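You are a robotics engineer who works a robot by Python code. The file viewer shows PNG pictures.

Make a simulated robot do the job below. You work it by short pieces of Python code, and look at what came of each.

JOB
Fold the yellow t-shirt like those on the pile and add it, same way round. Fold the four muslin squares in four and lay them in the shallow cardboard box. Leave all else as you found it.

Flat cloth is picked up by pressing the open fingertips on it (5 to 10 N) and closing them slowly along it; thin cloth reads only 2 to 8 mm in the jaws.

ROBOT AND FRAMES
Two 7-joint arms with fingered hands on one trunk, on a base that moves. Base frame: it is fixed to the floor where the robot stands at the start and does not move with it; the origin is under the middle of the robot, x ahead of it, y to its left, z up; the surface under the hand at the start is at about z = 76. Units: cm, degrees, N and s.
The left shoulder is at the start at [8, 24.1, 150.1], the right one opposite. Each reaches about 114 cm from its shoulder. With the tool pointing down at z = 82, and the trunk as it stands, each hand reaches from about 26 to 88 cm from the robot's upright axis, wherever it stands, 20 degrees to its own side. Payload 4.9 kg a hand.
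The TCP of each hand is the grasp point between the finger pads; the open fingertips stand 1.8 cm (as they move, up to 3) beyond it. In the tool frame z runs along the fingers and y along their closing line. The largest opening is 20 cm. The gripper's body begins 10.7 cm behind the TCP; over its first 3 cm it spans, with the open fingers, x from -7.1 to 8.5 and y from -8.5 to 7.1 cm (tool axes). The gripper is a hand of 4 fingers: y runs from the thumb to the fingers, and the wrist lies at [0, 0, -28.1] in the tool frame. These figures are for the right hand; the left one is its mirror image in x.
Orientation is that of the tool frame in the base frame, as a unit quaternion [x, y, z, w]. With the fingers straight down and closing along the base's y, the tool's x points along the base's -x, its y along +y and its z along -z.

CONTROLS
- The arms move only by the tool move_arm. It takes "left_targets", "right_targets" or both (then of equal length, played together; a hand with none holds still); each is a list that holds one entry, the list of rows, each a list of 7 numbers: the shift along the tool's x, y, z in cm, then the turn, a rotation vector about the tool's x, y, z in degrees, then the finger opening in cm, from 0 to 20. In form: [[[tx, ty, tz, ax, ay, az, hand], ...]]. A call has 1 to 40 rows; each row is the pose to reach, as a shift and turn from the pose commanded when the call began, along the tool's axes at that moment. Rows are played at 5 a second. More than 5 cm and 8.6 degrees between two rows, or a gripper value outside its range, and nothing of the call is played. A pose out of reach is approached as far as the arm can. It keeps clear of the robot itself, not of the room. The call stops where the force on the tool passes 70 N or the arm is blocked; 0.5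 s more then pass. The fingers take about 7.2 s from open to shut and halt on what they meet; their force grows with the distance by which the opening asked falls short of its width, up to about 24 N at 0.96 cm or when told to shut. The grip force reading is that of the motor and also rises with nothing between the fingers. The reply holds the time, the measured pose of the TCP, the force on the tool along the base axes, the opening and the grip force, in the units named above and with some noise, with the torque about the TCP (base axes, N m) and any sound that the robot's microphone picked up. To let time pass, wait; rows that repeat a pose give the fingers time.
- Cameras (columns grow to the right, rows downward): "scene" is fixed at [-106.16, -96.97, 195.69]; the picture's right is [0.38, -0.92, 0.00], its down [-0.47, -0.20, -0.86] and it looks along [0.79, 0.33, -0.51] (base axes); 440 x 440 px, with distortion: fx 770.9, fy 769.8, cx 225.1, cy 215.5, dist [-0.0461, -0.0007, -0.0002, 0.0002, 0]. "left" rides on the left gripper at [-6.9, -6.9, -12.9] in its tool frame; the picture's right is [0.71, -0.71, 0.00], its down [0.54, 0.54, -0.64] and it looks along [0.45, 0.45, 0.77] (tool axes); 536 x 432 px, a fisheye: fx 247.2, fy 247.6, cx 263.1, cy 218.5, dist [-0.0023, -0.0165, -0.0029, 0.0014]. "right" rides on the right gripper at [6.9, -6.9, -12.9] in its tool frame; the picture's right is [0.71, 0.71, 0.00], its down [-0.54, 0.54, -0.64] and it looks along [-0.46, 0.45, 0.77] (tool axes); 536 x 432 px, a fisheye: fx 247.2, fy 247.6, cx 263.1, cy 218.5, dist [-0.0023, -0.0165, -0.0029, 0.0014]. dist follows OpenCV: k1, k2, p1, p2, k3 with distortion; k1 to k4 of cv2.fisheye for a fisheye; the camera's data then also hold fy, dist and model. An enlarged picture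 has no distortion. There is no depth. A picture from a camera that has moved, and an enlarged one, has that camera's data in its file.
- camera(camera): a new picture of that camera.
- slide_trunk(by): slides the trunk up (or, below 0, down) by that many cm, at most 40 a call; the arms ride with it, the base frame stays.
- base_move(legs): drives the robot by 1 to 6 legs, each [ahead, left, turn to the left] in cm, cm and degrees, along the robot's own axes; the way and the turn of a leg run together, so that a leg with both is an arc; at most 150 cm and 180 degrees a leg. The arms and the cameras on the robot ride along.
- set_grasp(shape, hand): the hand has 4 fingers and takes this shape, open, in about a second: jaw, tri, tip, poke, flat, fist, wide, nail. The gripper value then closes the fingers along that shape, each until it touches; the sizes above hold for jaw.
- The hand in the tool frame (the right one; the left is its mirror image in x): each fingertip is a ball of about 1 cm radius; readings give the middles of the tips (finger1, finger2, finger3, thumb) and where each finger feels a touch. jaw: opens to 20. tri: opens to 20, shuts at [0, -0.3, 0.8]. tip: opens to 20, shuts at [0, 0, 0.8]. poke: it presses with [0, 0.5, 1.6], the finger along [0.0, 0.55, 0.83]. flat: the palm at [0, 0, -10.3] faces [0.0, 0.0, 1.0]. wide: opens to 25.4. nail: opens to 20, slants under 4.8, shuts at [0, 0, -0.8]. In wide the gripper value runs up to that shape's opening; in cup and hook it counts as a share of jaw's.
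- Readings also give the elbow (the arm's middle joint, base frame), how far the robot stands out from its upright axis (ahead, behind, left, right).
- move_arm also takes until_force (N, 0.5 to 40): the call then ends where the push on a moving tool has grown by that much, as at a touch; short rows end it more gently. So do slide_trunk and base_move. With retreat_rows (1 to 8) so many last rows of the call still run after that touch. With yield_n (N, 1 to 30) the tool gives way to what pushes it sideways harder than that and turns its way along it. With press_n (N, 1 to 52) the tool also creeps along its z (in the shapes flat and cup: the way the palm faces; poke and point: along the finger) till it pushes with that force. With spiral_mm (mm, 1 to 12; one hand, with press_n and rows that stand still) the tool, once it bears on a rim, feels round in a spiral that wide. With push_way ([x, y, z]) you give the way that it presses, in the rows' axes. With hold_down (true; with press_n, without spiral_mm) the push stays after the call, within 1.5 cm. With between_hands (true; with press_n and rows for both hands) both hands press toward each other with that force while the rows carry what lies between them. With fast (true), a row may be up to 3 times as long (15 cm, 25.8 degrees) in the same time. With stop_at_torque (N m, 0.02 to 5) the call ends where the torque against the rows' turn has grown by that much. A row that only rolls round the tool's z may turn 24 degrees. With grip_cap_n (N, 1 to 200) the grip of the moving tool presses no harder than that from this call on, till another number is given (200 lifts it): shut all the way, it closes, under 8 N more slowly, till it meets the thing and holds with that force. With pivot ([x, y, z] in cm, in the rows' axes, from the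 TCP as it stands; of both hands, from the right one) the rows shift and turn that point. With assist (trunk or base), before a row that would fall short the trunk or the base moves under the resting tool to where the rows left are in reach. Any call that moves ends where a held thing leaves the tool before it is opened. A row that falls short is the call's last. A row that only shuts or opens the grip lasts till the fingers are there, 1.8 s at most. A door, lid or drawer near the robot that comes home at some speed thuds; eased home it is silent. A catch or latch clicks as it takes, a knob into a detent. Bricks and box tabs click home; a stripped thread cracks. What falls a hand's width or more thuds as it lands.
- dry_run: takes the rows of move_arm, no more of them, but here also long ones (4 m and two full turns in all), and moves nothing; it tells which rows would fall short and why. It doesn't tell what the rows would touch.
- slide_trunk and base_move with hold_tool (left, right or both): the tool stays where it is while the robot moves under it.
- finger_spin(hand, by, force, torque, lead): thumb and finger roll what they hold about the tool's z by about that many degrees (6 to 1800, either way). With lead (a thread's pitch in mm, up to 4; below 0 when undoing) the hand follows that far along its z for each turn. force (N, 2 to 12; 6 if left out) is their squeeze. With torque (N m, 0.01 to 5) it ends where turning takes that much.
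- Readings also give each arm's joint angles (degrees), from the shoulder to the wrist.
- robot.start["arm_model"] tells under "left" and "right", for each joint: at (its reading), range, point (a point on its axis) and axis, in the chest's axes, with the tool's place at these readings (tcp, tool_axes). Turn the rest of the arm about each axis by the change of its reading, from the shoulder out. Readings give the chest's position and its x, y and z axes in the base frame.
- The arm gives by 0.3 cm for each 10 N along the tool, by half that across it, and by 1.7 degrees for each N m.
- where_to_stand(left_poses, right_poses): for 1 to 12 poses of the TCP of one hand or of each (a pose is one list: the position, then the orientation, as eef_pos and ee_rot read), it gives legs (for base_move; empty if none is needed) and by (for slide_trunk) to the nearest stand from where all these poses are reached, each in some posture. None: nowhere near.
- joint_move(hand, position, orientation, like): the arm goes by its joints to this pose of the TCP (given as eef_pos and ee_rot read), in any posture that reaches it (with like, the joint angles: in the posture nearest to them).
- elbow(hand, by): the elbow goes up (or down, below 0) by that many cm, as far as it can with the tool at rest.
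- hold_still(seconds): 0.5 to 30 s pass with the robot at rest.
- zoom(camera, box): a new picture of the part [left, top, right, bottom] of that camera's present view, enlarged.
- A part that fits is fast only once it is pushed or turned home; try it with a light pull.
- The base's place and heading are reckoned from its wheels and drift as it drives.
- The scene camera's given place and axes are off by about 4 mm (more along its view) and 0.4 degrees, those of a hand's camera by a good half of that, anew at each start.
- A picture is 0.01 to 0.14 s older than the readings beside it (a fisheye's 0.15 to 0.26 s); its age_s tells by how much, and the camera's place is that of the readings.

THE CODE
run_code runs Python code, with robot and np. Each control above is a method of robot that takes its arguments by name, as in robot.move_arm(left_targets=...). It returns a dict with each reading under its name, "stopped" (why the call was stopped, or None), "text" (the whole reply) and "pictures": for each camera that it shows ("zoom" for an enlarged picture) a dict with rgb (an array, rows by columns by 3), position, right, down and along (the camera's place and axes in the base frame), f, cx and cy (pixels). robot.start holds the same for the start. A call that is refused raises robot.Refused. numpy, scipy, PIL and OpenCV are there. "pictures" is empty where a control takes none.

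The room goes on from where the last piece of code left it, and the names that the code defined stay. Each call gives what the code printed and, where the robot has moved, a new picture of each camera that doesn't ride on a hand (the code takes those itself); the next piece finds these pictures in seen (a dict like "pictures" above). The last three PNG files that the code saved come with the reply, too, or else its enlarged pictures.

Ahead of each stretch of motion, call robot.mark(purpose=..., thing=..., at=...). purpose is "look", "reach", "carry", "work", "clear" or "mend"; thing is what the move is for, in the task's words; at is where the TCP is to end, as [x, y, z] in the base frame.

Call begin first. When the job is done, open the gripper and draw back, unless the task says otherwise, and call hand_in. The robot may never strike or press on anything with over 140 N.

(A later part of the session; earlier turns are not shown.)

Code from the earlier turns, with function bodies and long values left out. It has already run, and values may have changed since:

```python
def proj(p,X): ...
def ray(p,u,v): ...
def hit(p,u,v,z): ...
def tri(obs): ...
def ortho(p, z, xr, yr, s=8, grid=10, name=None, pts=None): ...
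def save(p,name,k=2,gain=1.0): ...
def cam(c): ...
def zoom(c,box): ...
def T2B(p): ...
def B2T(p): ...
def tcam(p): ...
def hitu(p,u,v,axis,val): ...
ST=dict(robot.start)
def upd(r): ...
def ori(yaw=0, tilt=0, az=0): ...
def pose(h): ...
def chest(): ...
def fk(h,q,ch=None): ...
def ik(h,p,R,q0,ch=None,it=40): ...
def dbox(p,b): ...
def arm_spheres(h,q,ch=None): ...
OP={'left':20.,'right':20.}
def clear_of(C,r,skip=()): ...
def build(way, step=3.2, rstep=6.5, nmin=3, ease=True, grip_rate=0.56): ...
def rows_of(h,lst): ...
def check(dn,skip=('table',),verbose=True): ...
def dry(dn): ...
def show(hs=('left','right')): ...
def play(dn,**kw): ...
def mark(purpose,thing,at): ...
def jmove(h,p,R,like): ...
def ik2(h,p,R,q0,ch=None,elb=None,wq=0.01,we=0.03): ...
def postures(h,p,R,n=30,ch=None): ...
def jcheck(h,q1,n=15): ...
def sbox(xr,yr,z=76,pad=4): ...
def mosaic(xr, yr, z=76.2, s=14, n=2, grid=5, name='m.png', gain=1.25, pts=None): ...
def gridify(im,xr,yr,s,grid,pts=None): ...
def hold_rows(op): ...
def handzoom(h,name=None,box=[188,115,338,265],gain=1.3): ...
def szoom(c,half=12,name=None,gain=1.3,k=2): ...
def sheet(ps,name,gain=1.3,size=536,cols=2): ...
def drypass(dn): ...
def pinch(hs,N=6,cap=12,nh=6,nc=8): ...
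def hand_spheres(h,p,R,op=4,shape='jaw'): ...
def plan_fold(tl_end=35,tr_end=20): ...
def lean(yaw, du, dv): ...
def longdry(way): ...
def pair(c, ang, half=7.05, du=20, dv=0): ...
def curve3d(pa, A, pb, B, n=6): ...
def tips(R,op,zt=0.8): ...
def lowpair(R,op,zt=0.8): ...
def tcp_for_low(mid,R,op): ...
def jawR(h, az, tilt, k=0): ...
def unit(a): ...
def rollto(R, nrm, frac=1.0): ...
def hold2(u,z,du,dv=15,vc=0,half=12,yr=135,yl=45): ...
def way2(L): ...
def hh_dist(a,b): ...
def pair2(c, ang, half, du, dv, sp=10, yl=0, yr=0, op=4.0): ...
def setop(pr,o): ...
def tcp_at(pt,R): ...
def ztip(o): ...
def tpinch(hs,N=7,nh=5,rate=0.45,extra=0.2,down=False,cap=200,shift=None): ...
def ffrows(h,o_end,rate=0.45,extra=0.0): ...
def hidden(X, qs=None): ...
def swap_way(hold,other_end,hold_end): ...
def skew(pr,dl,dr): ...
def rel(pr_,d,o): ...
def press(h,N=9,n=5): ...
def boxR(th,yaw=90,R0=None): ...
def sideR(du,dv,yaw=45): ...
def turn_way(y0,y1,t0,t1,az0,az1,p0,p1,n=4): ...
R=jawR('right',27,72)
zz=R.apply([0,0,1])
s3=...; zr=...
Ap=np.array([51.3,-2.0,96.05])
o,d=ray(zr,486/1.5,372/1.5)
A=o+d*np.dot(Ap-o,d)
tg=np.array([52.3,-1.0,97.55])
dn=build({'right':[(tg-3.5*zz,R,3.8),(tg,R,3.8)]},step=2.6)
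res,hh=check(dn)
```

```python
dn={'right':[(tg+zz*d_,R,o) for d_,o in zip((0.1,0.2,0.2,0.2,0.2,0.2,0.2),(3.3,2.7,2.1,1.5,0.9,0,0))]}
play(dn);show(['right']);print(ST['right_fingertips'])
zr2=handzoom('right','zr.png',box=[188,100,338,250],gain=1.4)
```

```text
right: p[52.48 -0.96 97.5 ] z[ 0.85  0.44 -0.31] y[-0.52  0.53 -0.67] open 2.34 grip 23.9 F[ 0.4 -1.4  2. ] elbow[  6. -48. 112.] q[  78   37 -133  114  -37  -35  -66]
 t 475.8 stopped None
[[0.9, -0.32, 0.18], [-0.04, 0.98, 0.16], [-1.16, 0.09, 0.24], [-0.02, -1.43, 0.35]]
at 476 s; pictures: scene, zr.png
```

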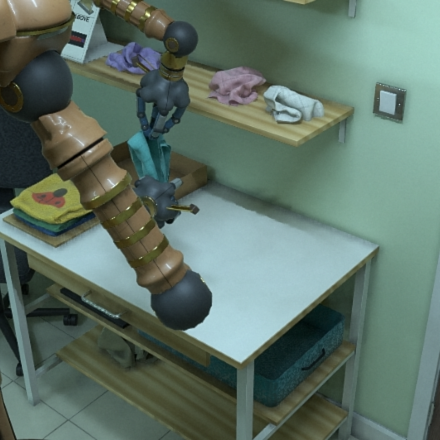

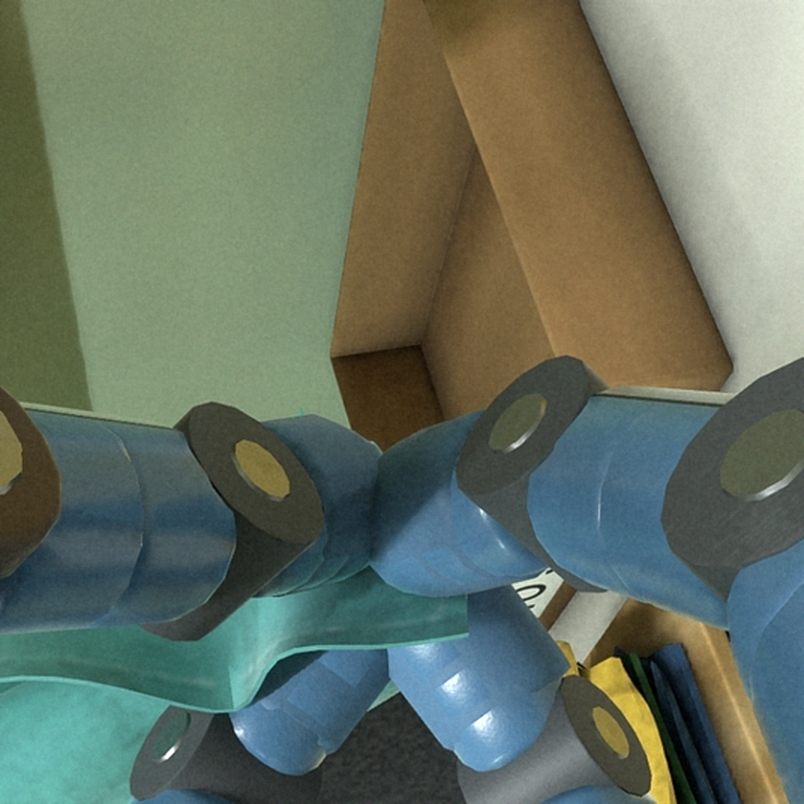

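```python
OP['left']=0.2
way={'right':[((52,-4,101),jawR('right',30,68),0),((52,-6,104),jawR('right',32,64),0),((52,-8,114),jawR('right',35,50),0),((54,-5,125),ori(55,30,25),0)],
     'left':[((55,8,110),ori(120,12,20),1.5),((54,9,108),ori(110,22,-20),4.5),((49,15,106),jawR('left',-40,50),6),((44,13,102),jawR('left',-44,70),6)]}
dn=build(way);res,hh=check(dn)
print(max(np.linalg.norm(a_[0]-b_[0]) for a_,b_ in zip(dn['left'],dn['right']) if a_[2]<3.5))
if drypass(dn) and hh[0]>2:
    mark('carry','teal muslin square, hang it by its corner',(54,-5,125));play(dn);show()
    l1=tcam(cam('left'));zl=handzoom('left','zl.png',box=[195,90,355,250],gain=1.7)
    s1=szoom([54,-4,104],20,'s1.png');r1=tcam(cam('right'));save(r1,'r.png',1.5,1.4)
```

```text
check right hand (14.8, 'shelf', 13) arm (24.7, 'upshelf', 20) ikerr 0 q [ 44.  92. -92. 128.  64. -72. -56.]
 check left hand (8.7, 'shelf', 0) arm (13.2, 'upshelf', 0) ikerr 0 q [  91.   60. -137.  125.  -17.  -12.  -78.]
 rows 21 hand-hand (6.7, 4)
16.463182321906807
 left: p[ 43.96  12.89 101.9 ] z[ 0.68 -0.65 -0.34] y[-0.66 -0.34 -0.67] open 6.0 grip 0.0 F[-2.3  4.7  0.5] elbow[ -1.  61. 124.] q[  92   59 -138  125  -16  -11  -80]
 right: p[ 53.98  -4.9  125.  ] z[ 0.45  0.2  -0.87] y[-0.76  0.6  -0.25] open 2.31 grip 23.9 F[ 1.  -0.2  1.5] elbow[ 33. -52. 150.] q[ 43  90 -91 128  63 -76 -56]
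 t 481.3 stopped None
at 484 s; pictures: scene, zl.png, s1.png, r.png
```

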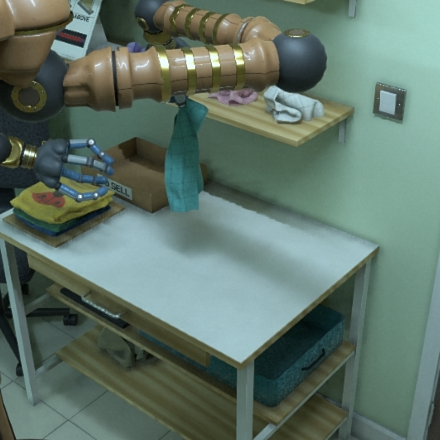

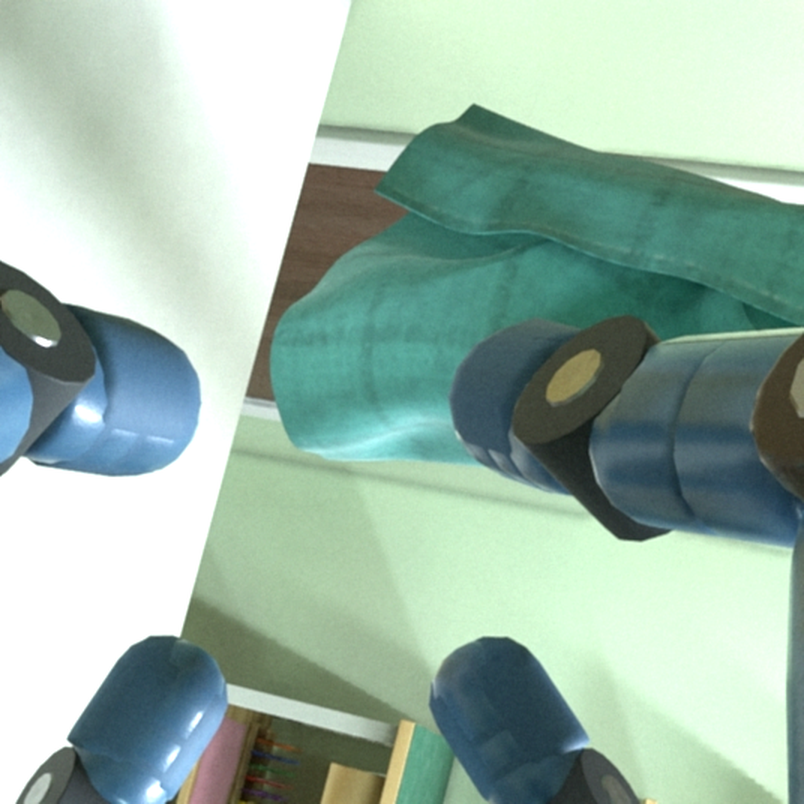

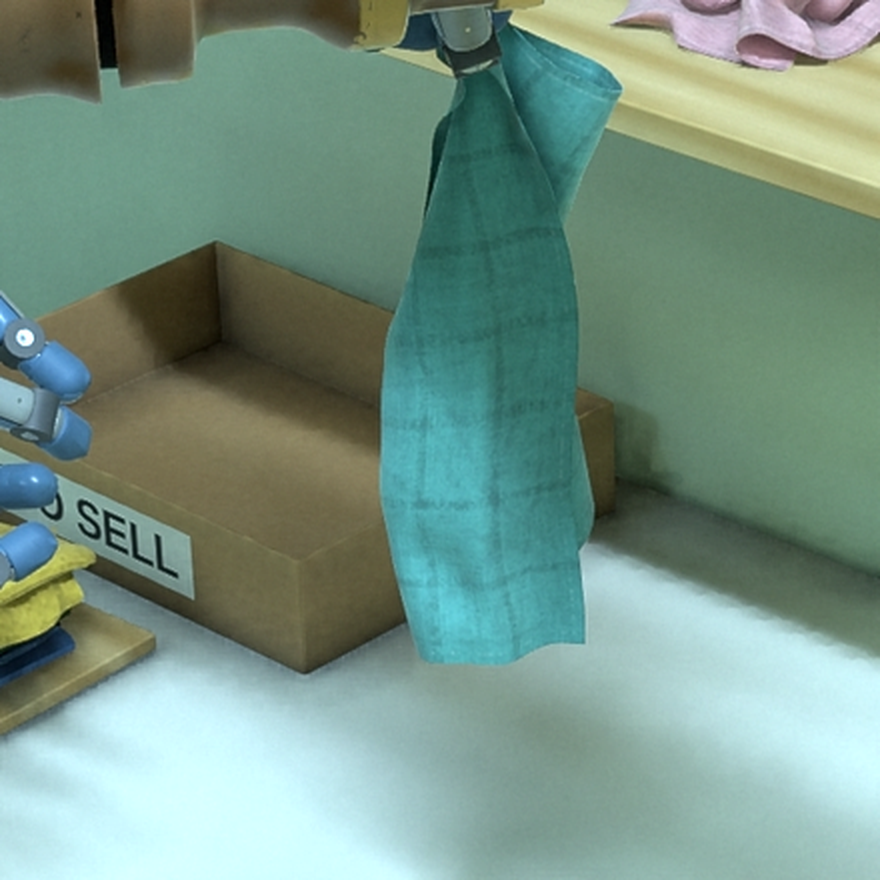

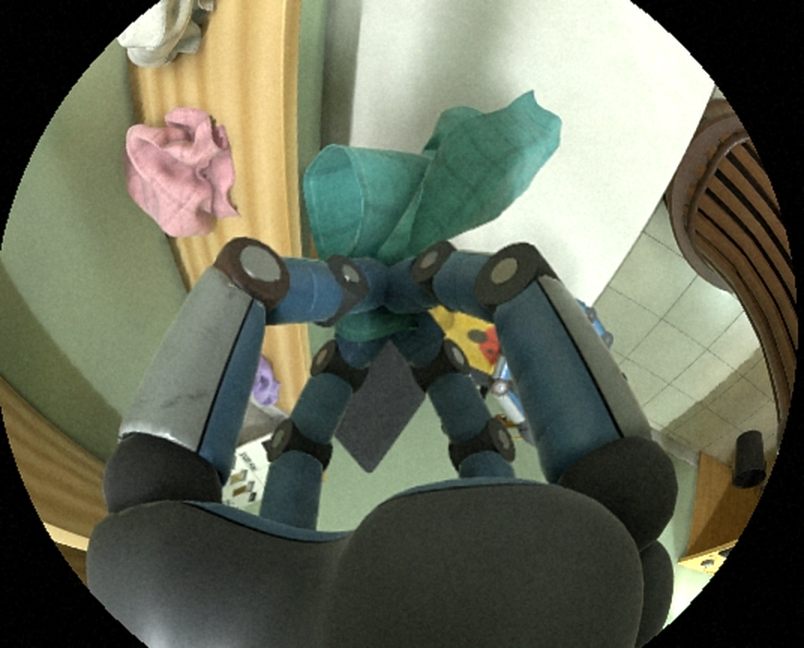

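```python
k=1.5
for a_ in [(585,643),(593,530),(425,660),(505,663)]:
    print(a_,[(b_,tri([(s1,a_[0]/2,a_[1]/2),(zl,b_[0]/k,b_[1]/k)])) for b_ in [(378,190),(473,103),(420,135),(272,360),(298,450)] if tri([(s1,a_[0]/2,a_[1]/2),(zl,b_[0]/k,b_[1]/k)])[1][0]<0.7],
      [(b_,tri([(s1,a_[0]/2,a_[1]/2),(r1,b_[0]/k,b_[1]/k)])) for b_ in [(532,90),(560,125),(462,106),(440,115)] if tri([(s1,a_[0]/2,a_[1]/2),(r1,b_[0]/k,b_[1]/k)])[1][0]<0.7])
for b_ in [(378,190),(473,103)]:
    o,d=ray(zl,b_[0]/k,b_[1]/k);P=[o+d*t for t in np.arange(28,46,3.)]
    print(b_);[print('  ',p.round(1),(proj(s1,[p])[0]*2).round(),(proj(r1,[p])[0]*1.5).round()) for p in P]
zr=handzoom('right','zr.png',box=[260,40,400,180],gain=1.4)
```

```text
(585, 643) [] [((532, 90), (array([ 55.51, -10.29,  95.14]), [0.43, 0.43])), ((462, 106), (array([64.  , -3.59, 88.78]), [0.03, 0.03])), ((440, 115), (array([67.71, -0.42, 85.93]), [0.03, 0.03]))]
(593, 530) [((473, 103), (array([63.29, -5.03, 96.63]), [0.66, 0.66])), ((420, 135), (array([62.67, -5.2 , 95.85]), [0.33, 0.33]))] [((532, 90), (array([ 54.66, -11.54, 101.86]), [0.49, 0.49])), ((462, 106), (array([61.61, -6.09, 96.98]), [0.11, 0.11])), ((440, 115), (array([64.59, -3.55, 94.82]), [0.11, 0.11]))]
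(425, 660) [((272, 360), (array([53.06, -3.27, 93.03]), [0.27, 0.27])), ((298, 450), (array([50.97, -5.  , 94.29]), [0.06, 0.06]))] []
(505, 663) [((272, 360), (array([54.65, -6.31, 92.41]), [0.55, 0.55]))] []
(378, 190)
   [54.9  4.9 98.1] [322. 493.] [491. 215.]
   [56.3  2.3 97.2] [382. 514.] [489. 189.]
   [57.6 -0.2 96.4] [441. 535.] [485. 163.]
   [59.  -2.7 95.5] [501. 557.] [481. 137.]
   [60.4 -5.2 94.6] [561. 578.] [477. 112.]
   [61.7 -7.7 93.7] [620. 599.] [473.  87.]
(473, 103)
   [ 56.9   5.5 100. ] [340. 438.] [469. 220.]
   [58.5  3.  99.4] [401. 453.] [463. 194.]
   [60.1  0.5 98.7] [463. 469.] [457. 168.]
   [61.6 -1.9 98. ] [524. 484.] [450. 141.]
   [63.2 -4.4 97.4] [585. 499.] [443. 116.]
   [64.8 -6.8 96.7] [646. 515.] [436.  90.]
at 484 s; pictures: zr.png
```

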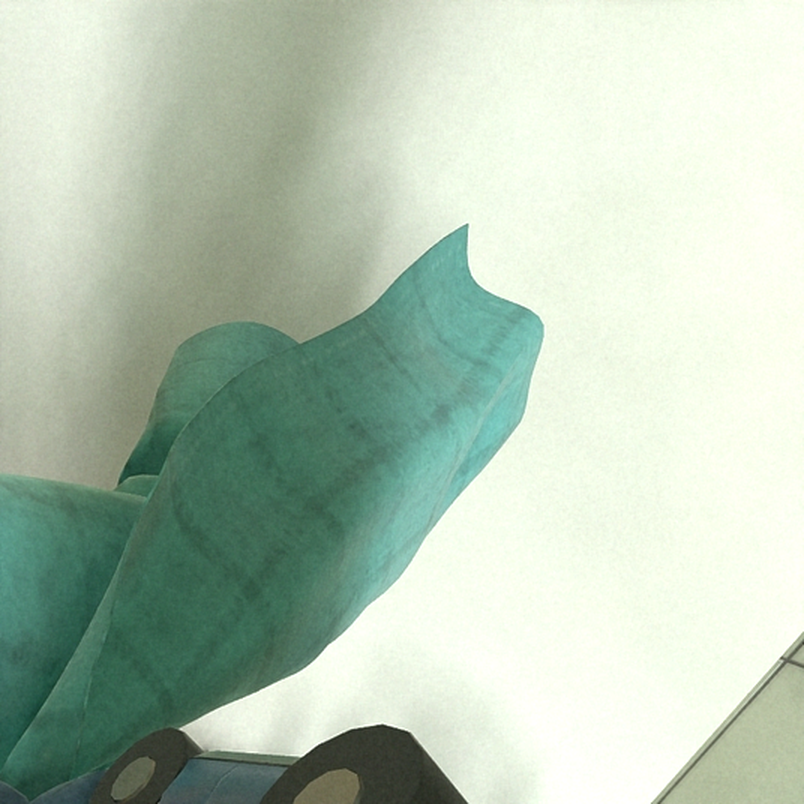

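```python
R=jawR('left',-45,70);zz=R.apply([0,0,1])
dn=build({'left':[((52,7,100.5),R,5)]});res,hh=check(dn)
if drypass(dn) and hh[0]>2:
    mark('reach','teal muslin square, a lower corner',(59.5,-3,97.3));play(dn);show(['left'])
    zl2=handzoom('left','zl.png',box=[188,100,338,250],gain=1.7)
```

```text
check left hand (16.0, 'pile', 0) arm (22.1, 'pile', 5) ikerr 0 q [  75.   54. -128.  115.  -12.  -14.  -79.]
 rows 6 hand-hand (19.3, 5)
 left: p[ 52.1    7.09 100.56] z[ 0.67 -0.66 -0.34] y[-0.67 -0.34 -0.66] open 5.04 grip 0.0 F[-3.   4.3  0.9] elbow[  9.  57. 122.] q[  77   54 -128  116  -13  -14  -78]
 t 485.3 stopped None
at 485 s; pictures: scene, zl.png
```

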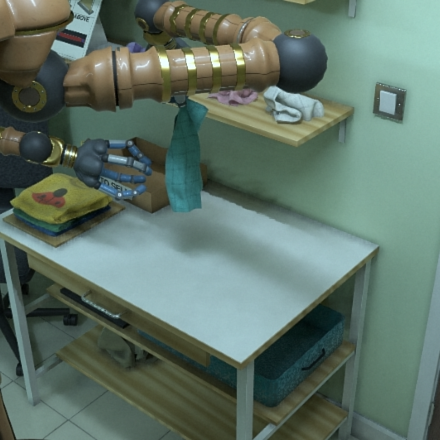

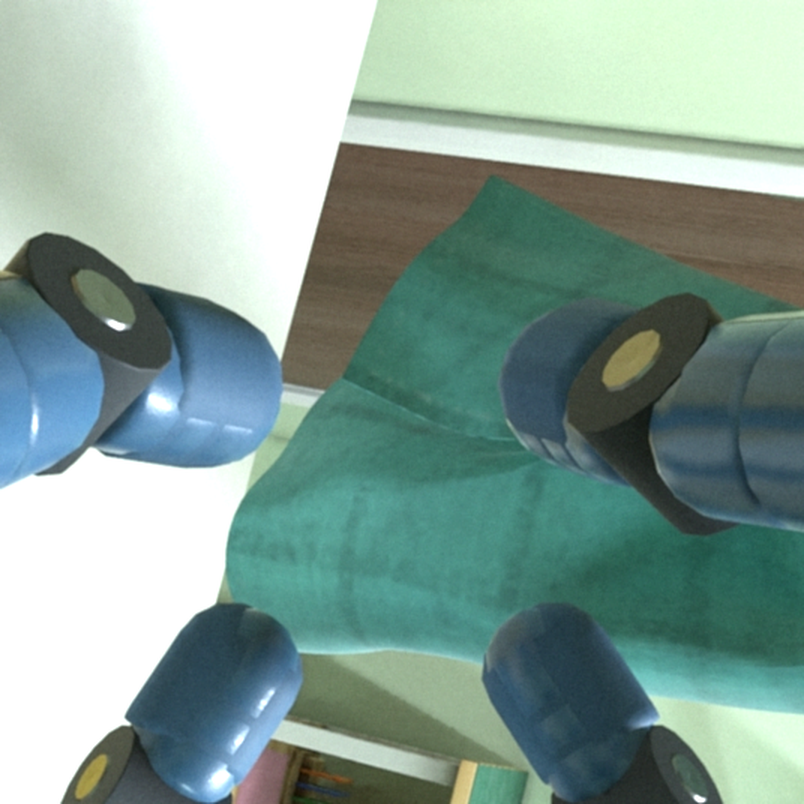

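```python
k=1.5;show()
print('P2',tri([(zl,378/k,190/k),(zl2,343/k,378/k)]),'fold',tri([(zl,473/k,103/k),(zl2,491/k,175/k)]))
print('up');curve3d(zl2,np.array([(343,378),(400,408),(460,434),(520,440)])/k,zl,np.array([(378,190),(410,208),(450,227),(490,233),(550,238),(640,270)])/k,4)
print('hem');curve3d(zl2,np.array([(343,378),(375,315),(420,255),(460,218),(491,175)])/k,zl,np.array([(378,190),(400,158),(420,135),(455,122),(473,103)])/k,5)
print('body',tri([(zl,272/k,360/k),(zl2,226/k,560/k)]),tri([(zl,298/k,450/k),(zl2,275/k,648/k)]))
```

```text
left: p[ 52.1    7.09 100.56] z[ 0.67 -0.66 -0.34] y[-0.67 -0.34 -0.66] open 5.04 grip 0.0 F[-3.   4.3  0.9] elbow[  9.  57. 122.] q[  77   54 -128  116  -13  -14  -78]
 right: p[ 53.95  -4.96 124.93] z[ 0.45  0.2  -0.87] y[-0.76  0.6  -0.25] open 2.31 grip 24.4 F[ 1.7 -0.6  1.9] elbow[ 33. -52. 150.] q[ 44  90 -91 129  63 -76 -56]
 t 485.3 stopped None
P2 (array([55.93,  2.95, 97.42]), [0.03, 0.03]) fold (array([64.63, -6.44, 96.59]), [0.19, 0.19])
up
[229. 252.] 0 (array([55.93,  2.95, 97.42]), [0.03, 0.03])
[266. 272.] 23 (array([55.68,  2.58, 98.45]), [0.01, 0.01])
[305. 289.] 46 (array([55.49,  2.3 , 99.52]), [0.01, 0.01])
[347. 293.] 70 (array([ 55.66,   1.93, 100.61]), [0.0, 0.0])
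hem
[229. 252.] 0 (array([55.93,  2.95, 97.42]), [0.03, 0.03])
[248. 214.] 11 (array([58.5 , -1.3 , 96.08]), [0.01, 0.01])
[272. 180.] 60 (array([59.93, -1.72, 96.47]), [0.01, 0.01])
[302. 150.] 97 (array([62.45, -4.76, 96.23]), [0.01, 0.01])
[327. 117.] 120 (array([ 68.09, -13.3 ,  94.37]), [0.03, 0.03])
body (array([52.75, -1.95, 93.83]), [0.04, 0.04]) (array([51.19, -6.03, 93.93]), [0.05, 0.05])
at 485 s; pictures: none, as the robot has not moved
```

```python
R=jawR('left',-46,70);zz=R.apply([0,0,1]);tg=np.array([56.65,1.25,98.75])
dn=build({'left':[(tg-3.5*zz,R,4.8),(tg,R,4.4)]},step=2.6);res,hh=check(dn)
if drypass(dn) and hh[0]>2:
    mark('reach','teal muslin square, a lower corner',tg);play(dn);show(['left'])
    zl2=handzoom('left','zl.png',box=[188,100,338,250],gain=1.7)
```

```text
check left hand (13.0, 'shelf', 4) arm (21.3, 'pile', 4) ikerr 0 q [  64.   50. -121.  107.  -12.  -15.  -78.]
 rows 5 hand-hand (17.8, 2)
 left: p[56.57  1.23 98.69] z[ 0.65 -0.68 -0.34] y[-0.68 -0.31 -0.67] open 4.59 grip 0.1 F[-2.6  3.4  0.8] elbow[ 15.  53. 120.] q[  65   51 -122  107  -12  -15  -77]
 t 487.0 stopped None
at 488 s; pictures: scene, zl.png
```

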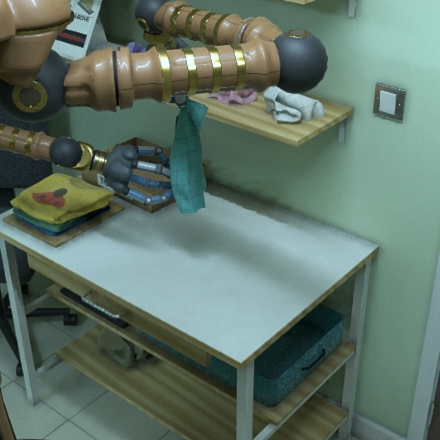

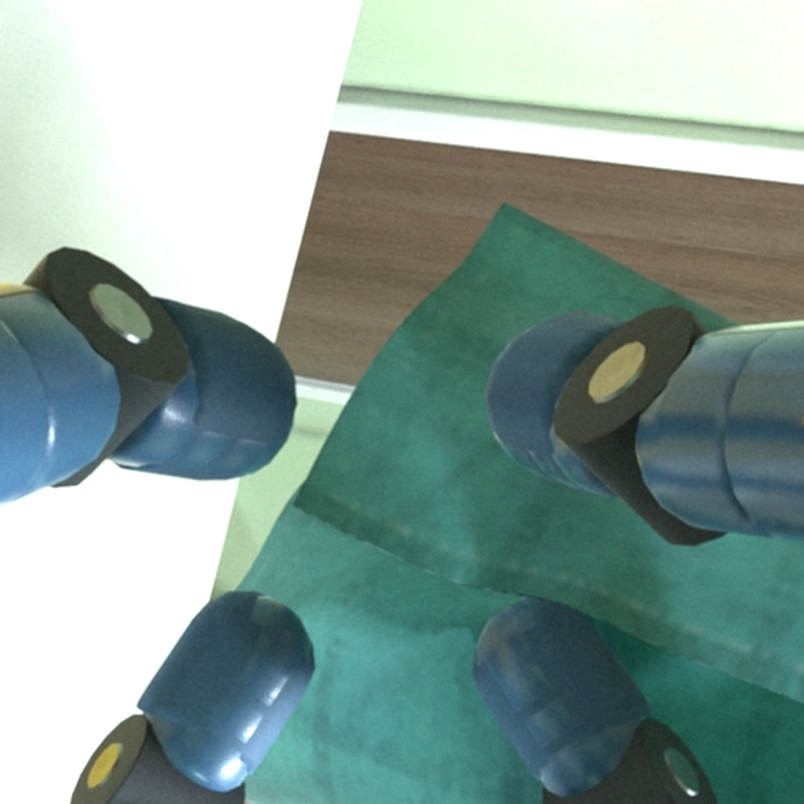

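```python
print('P2',tri([(zl,378/k,190/k),(zl2,296/k,506/k)]),'fold',tri([(zl,473/k,103/k),(zl2,505/k,203/k)]))
print((proj(zl2,[(55.93,2.95,97.42),tg,tg+0.8*zz])*1.5).round())
s2=szoom([56,-2,100],11,'s2.png');zr=handzoom('right','zr.png',box=[260,40,400,180],gain=1.4)
print((proj(s2,[hit(s1,585/2,643/2,95.1),hit(s1,425/2,660/2,94)])*2).round())
```

```text
P2 (array([5.749e+01, 6.000e-02, 9.645e+01]), [0.0, 0.0]) fold (array([ 67.07, -10.27,  95.7 ]), [0.04, 0.04])
[[259. 594.]
 [406. 579.]
 [406. 545.]]
[[708. 722.]
 [411. 754.]]
at 488 s; pictures: s2.png, zr.png
```

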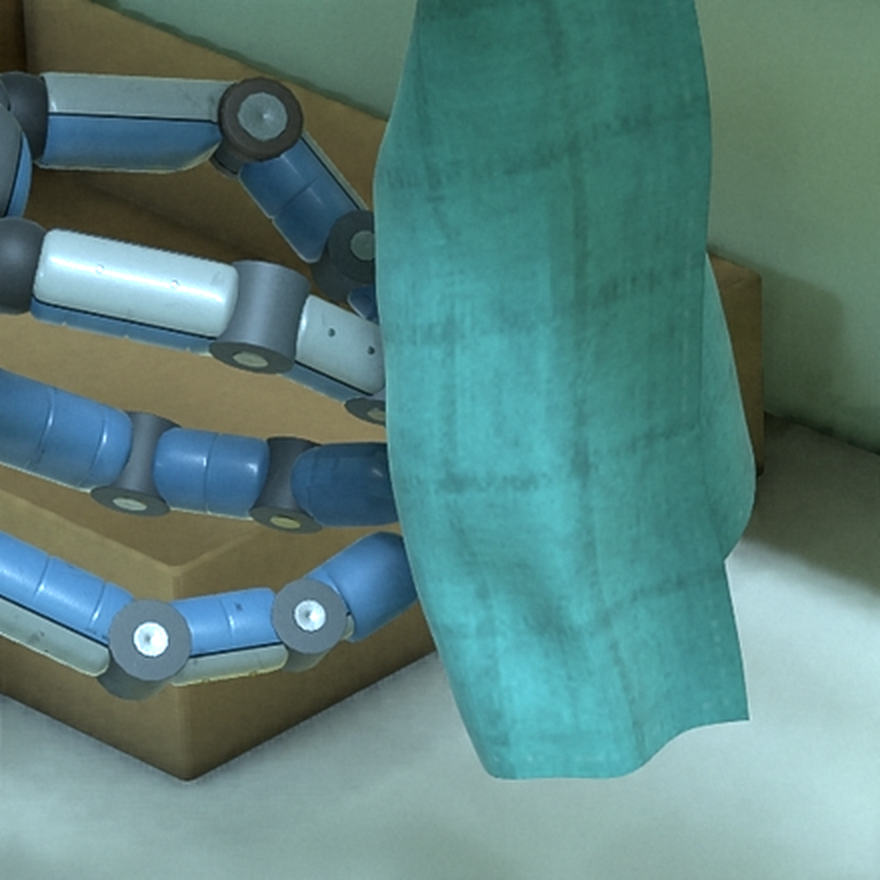

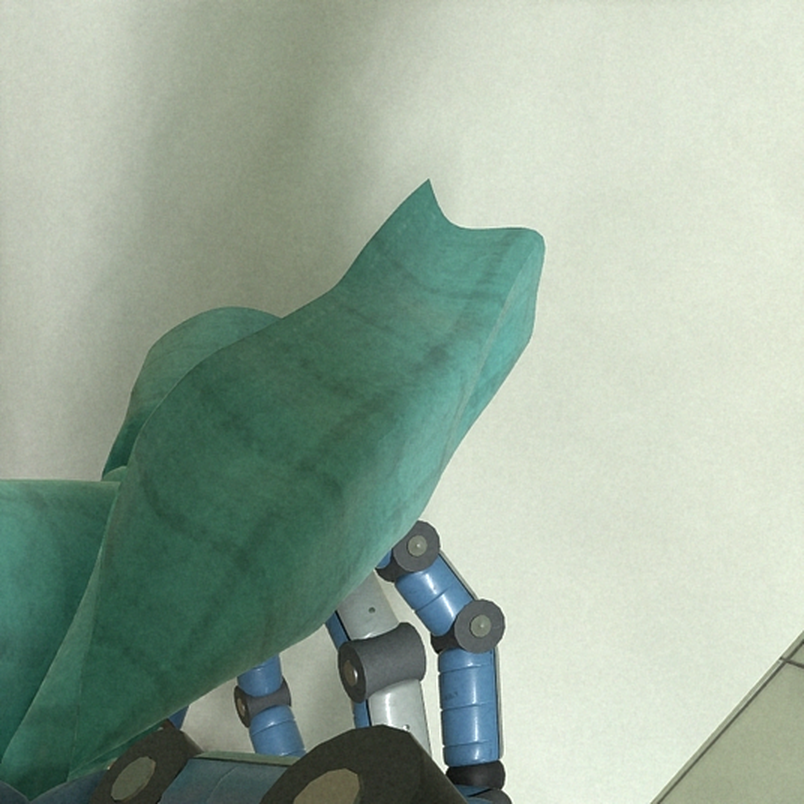

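```python
inw=np.array([-0.72,-0.69,0]);tg2=tg+1.4*inw
dn=build({'left':[(tg+0.9*inw-0.8*zz,R,4.6),(tg2,R,4.6)]},step=1.2);play(dn);show(['left'])
zl2=handzoom('left','zl.png',box=[188,100,338,250],gain=1.7);s2=szoom([56,-2,100],11,'s2.png')
```

```text
left: p[55.64  0.23 98.77] z[ 0.65 -0.68 -0.34] y[-0.68 -0.31 -0.67] open 4.68 grip 0.0 F[-3.6  3.5  0.1] elbow[ 15.  53. 119.] q[  65   50 -122  108  -13  -16  -77]
 t 488.9 stopped None
at 490 s; pictures: scene, zl.png, s2.png
```

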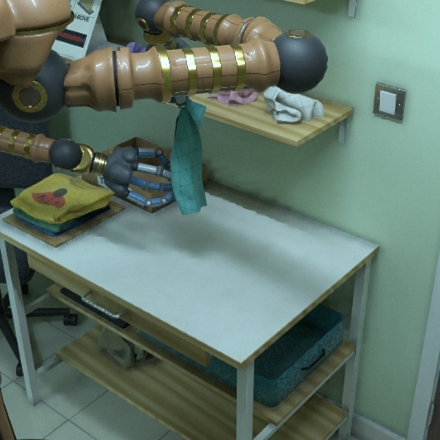

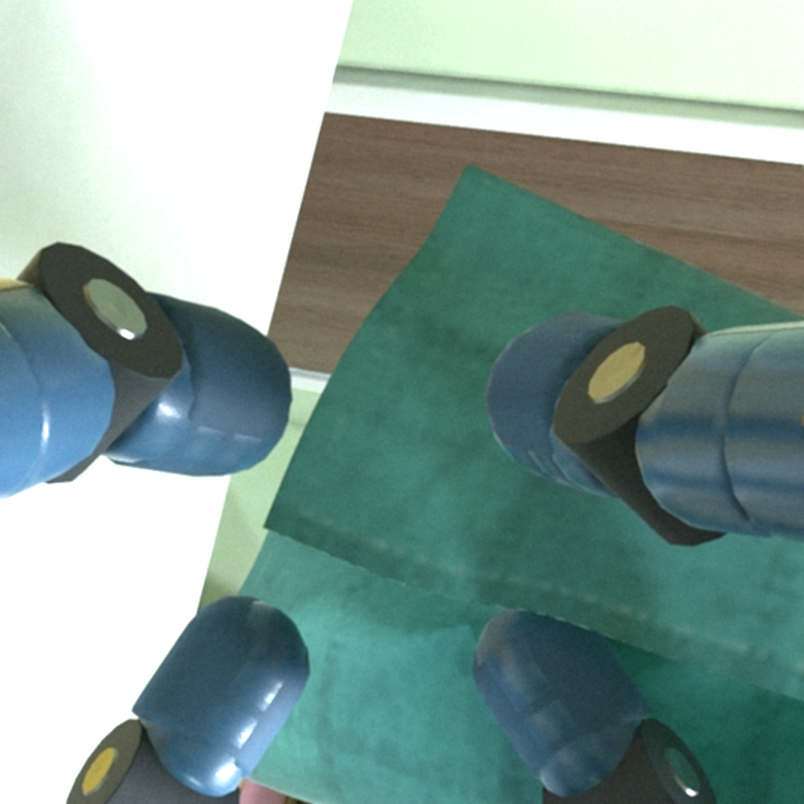

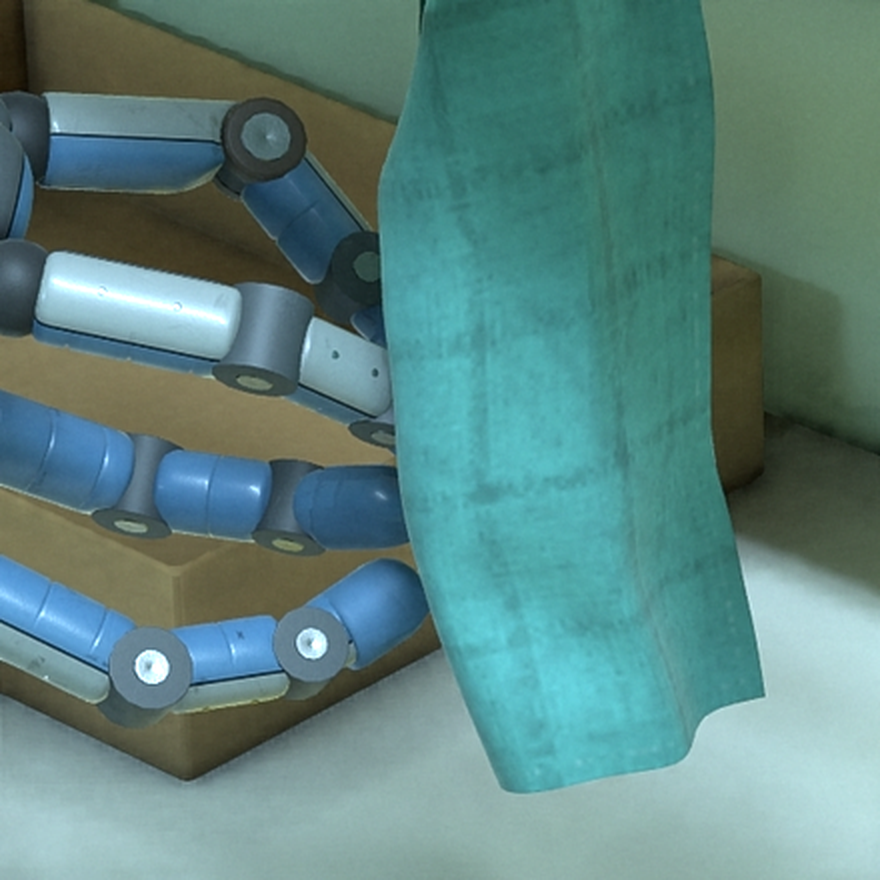

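```python
R=jawR('left',-72,72);zz=R.apply([0,0,1]);tg2=np.array([56.1,0.6,98.5])
dn=build({'left':[(tg2,R,3.4)]});res,hh=check(dn)
if drypass(dn) and res['left'][0][0]>2:
    play(dn);show(['left'])
    zl2=handzoom('left','zl.png',box=[188,100,338,250],gain=1.7);s2=szoom([56,-2,100],11,'s2.png')
```

```text
check left hand (11.3, 'shelf', 5) arm (18.3, 'shelf', 5) ikerr 0 q [  53.   63. -121.   92.   -9.   18.  -75.]
 rows 6 hand-hand (18.1, 0)
 left: p[56.05  0.63 98.58] z[ 0.3 -0.9 -0.3] y[-0.74 -0.02 -0.67] open 3.63 grip 0.2 F[-2.2  2.2 -0.1] elbow[ 23.  54. 127.] q[  54   63 -121   93   -8   18  -76]
 t 491.4 stopped None
at 492 s; pictures: scene, zl.png, s2.png
```

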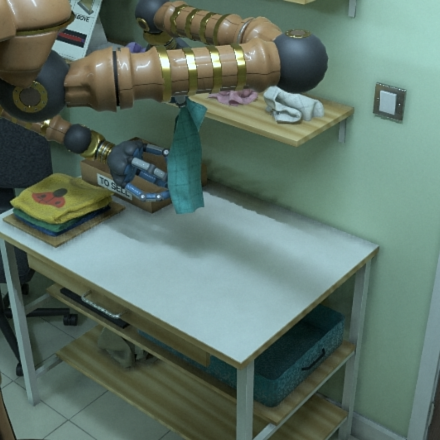

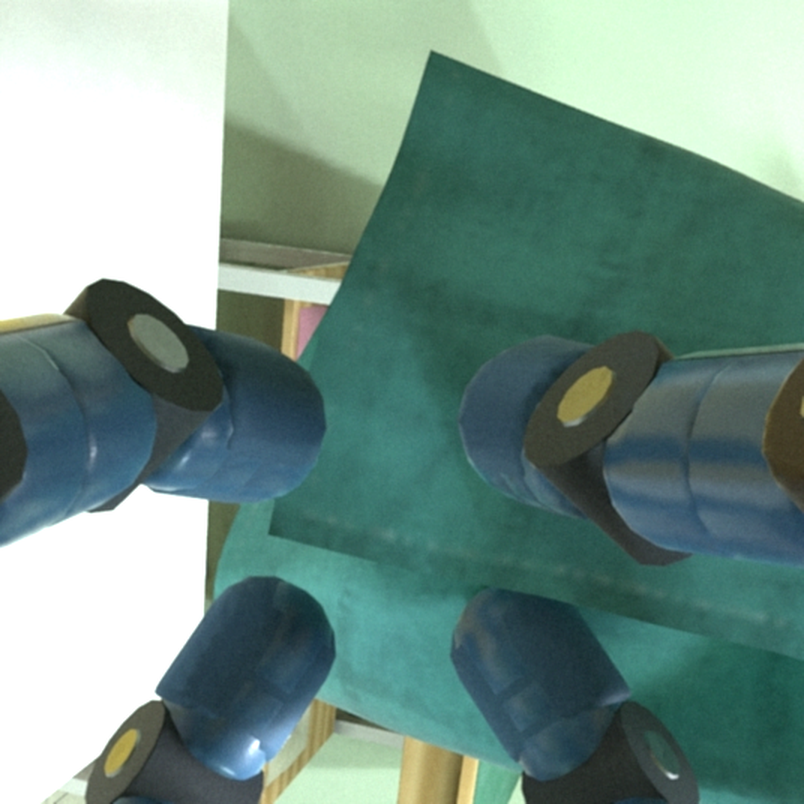

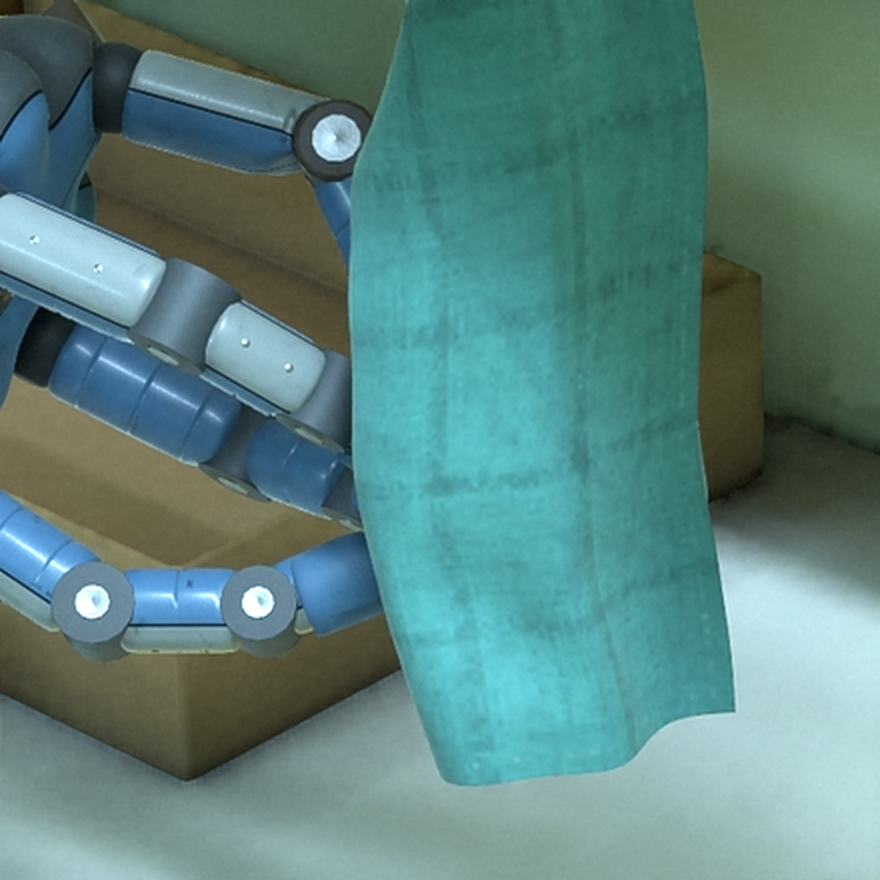

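```python
import time
show()
pS=szoom((55,-3,110),26,'s.png',1.2)
pL=tcam(cam('left'));save(pL,'l.png',1.6)
pR=tcam(cam('right'));save(pR,'r.png',1.6)
```

```text
 left: p[56.05  0.63 98.58] z[ 0.3 -0.9 -0.3] y[-0.74 -0.02 -0.67] open 3.63 grip 0.2 F[-2.2  2.2 -0.1] elbow[ 23.  54. 127.] q[  54   63 -121   93   -8   18  -76]
 right: p[ 53.96  -4.99 124.93] z[ 0.45  0.2  -0.87] y[-0.76  0.6  -0.25] open 2.31 grip 23.7 F[ 1.  -1.1  2.5] elbow[ 33. -52. 150.] q[ 44  90 -90 129  63 -76 -56]
 t 491.4 stopped None
at 492 s; pictures: s.png, l.png, r.png
```

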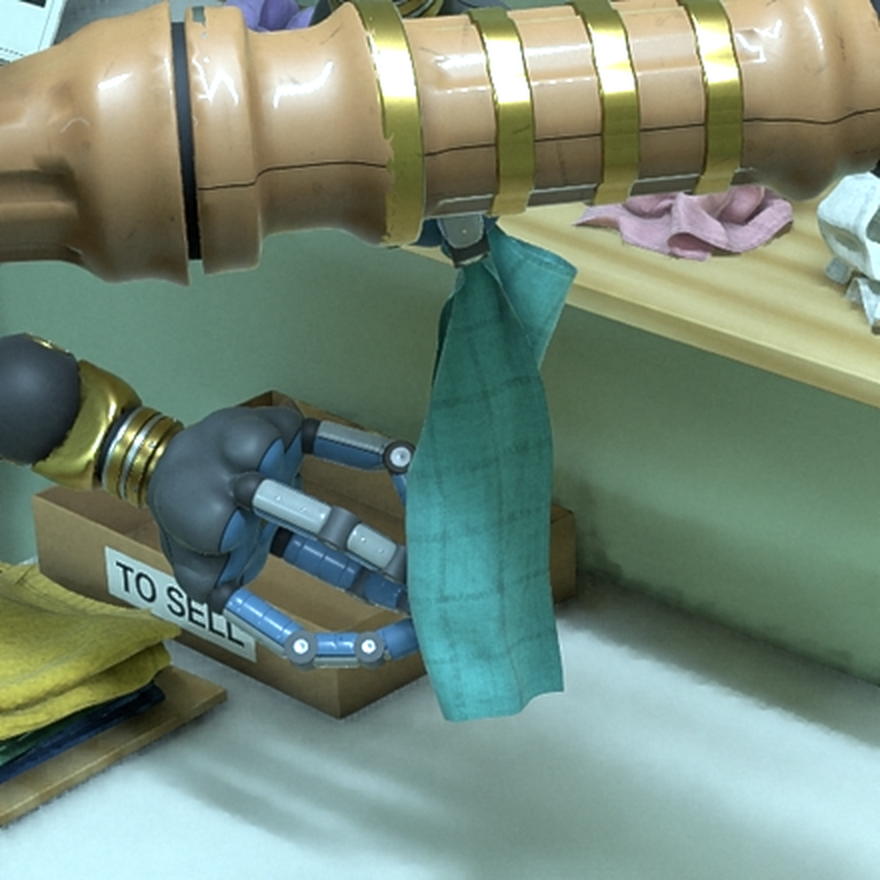

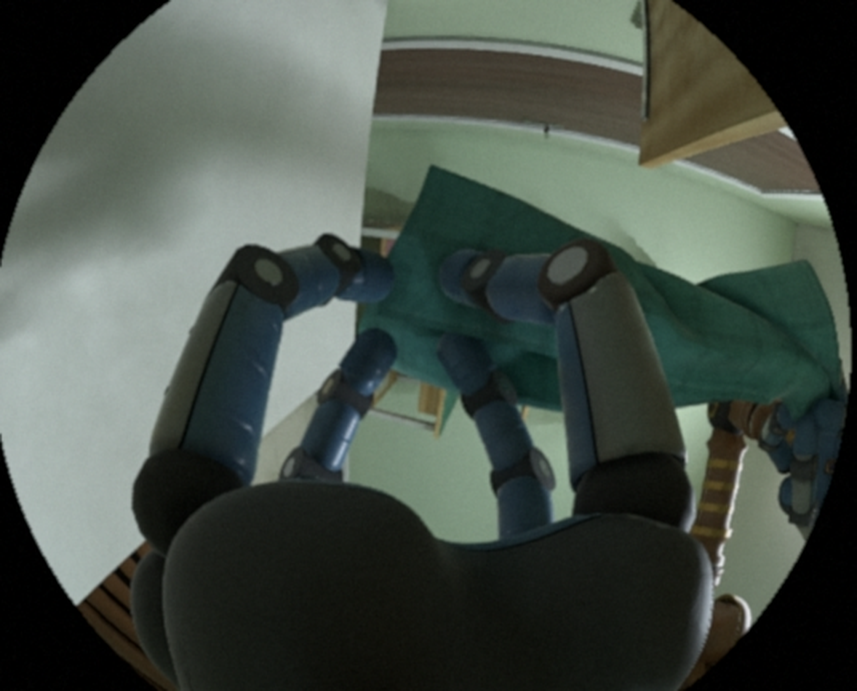

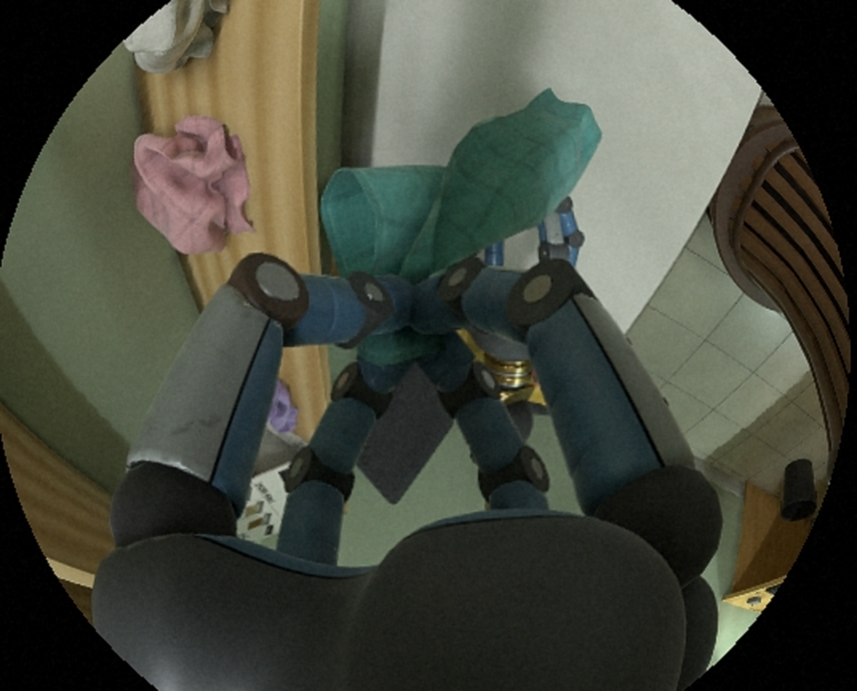

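```python
zl=handzoom('left','zl.png',[188,100,338,250],1.8)
zl2=handzoom('left','zl2.png',[170,80,430,340],1.8)
zs=szoom((55,-3,100),11,'zs.png',1.3)
p,R=pose('left');print(proj(zl,[p])*1.5, zl['rgb'].shape)
print(proj(zl,p+tips(R,3.6))*1.5, p+tips(R,3.6))
```

```text
[[407.73695274 588.69064362]] (536, 536, 3)
[[536.2067622  659.38038078]
 [278.12904022 659.39947693]
 [257.70382556 432.38167923]
 [558.22352094 432.36238515]] [[ 5.46019991e+01 -1.29147987e+00  1.00227959e+02]
 [ 5.42115052e+01 -1.49625447e-01  9.64565291e+01]
 [ 5.79702892e+01  1.09592551e+00  9.64444529e+01]
 [ 5.83607831e+01 -4.59289119e-02  1.00215883e+02]]
at 492 s; pictures: zl.png, zl2.png, zs.png
```

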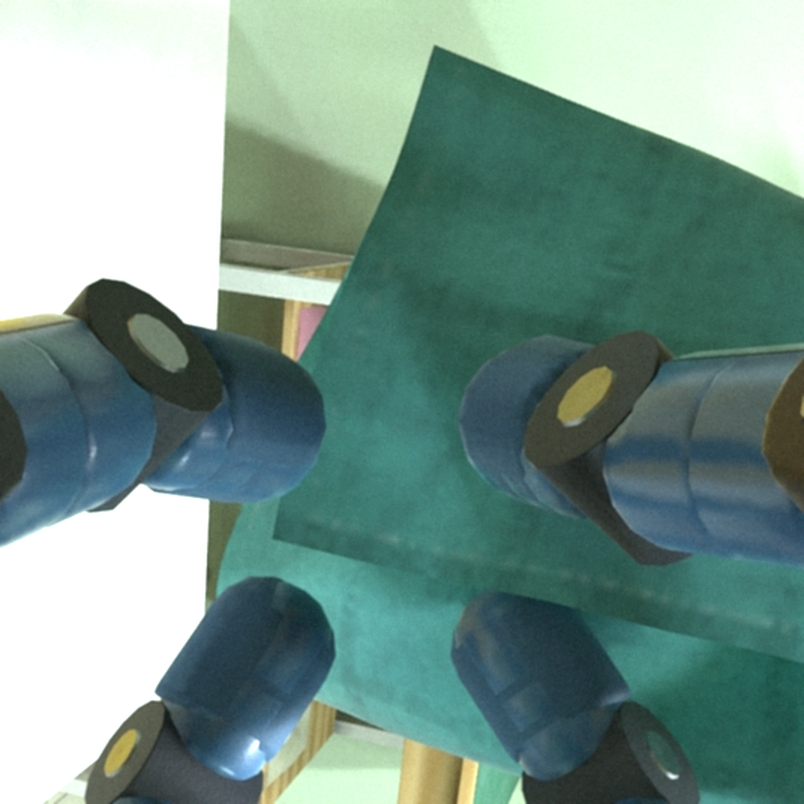

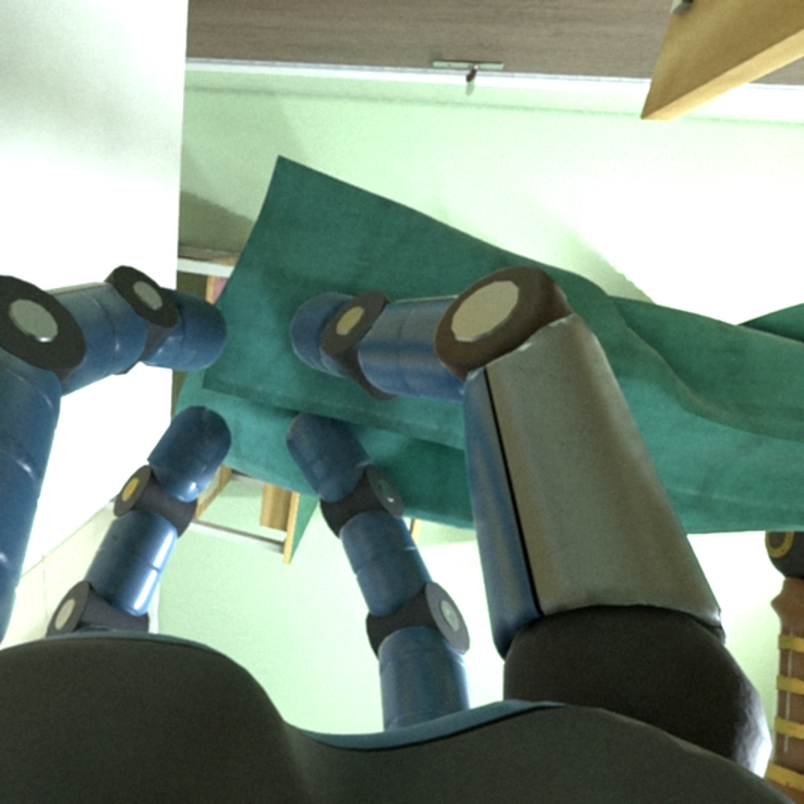

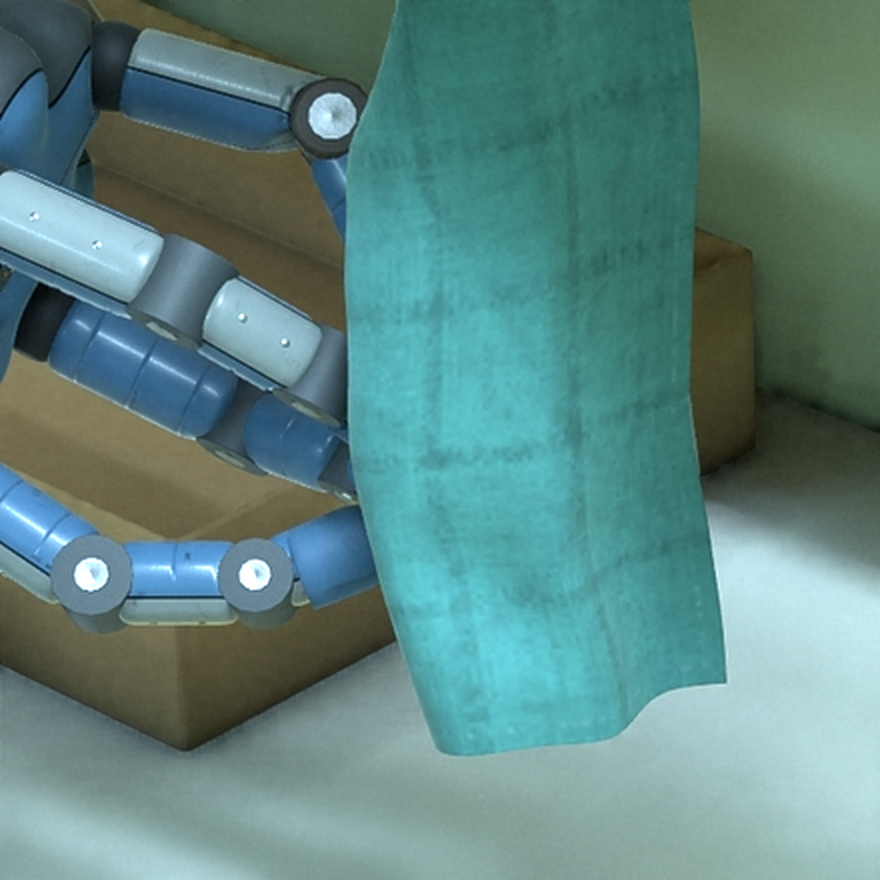

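```python
zr=handzoom('right','zr.png',[270,40,400,170],1.5)
zs2=szoom((55,-3,116),12,'zs2.png',1.3)
print(tri([(zl,435/1.5,47/1.5),(zs,725/2,683/2)]))
print(proj(zr,[(55.5,-10.3,95.1),(55.9,2.95,97.4),(56.05,0.63,98.58)])*1.5)
print(proj(zs,[(55.5,-10.3,95.1),(55.9,2.95,97.4),(56.05,0.63,98.58)])*2)
```

```text
(array([61.83, -8.  , 93.98]), [2.34, 2.34])
[[438.41398229 224.3449705 ]
 [264.60001647 633.46531905]
 [270.90647133 590.51622926]]
[[682.72510267 694.26901883]
 [299.52832711 449.18850451]
 [368.43694691 433.58354749]]
at 492 s; pictures: zr.png, zs2.png
```

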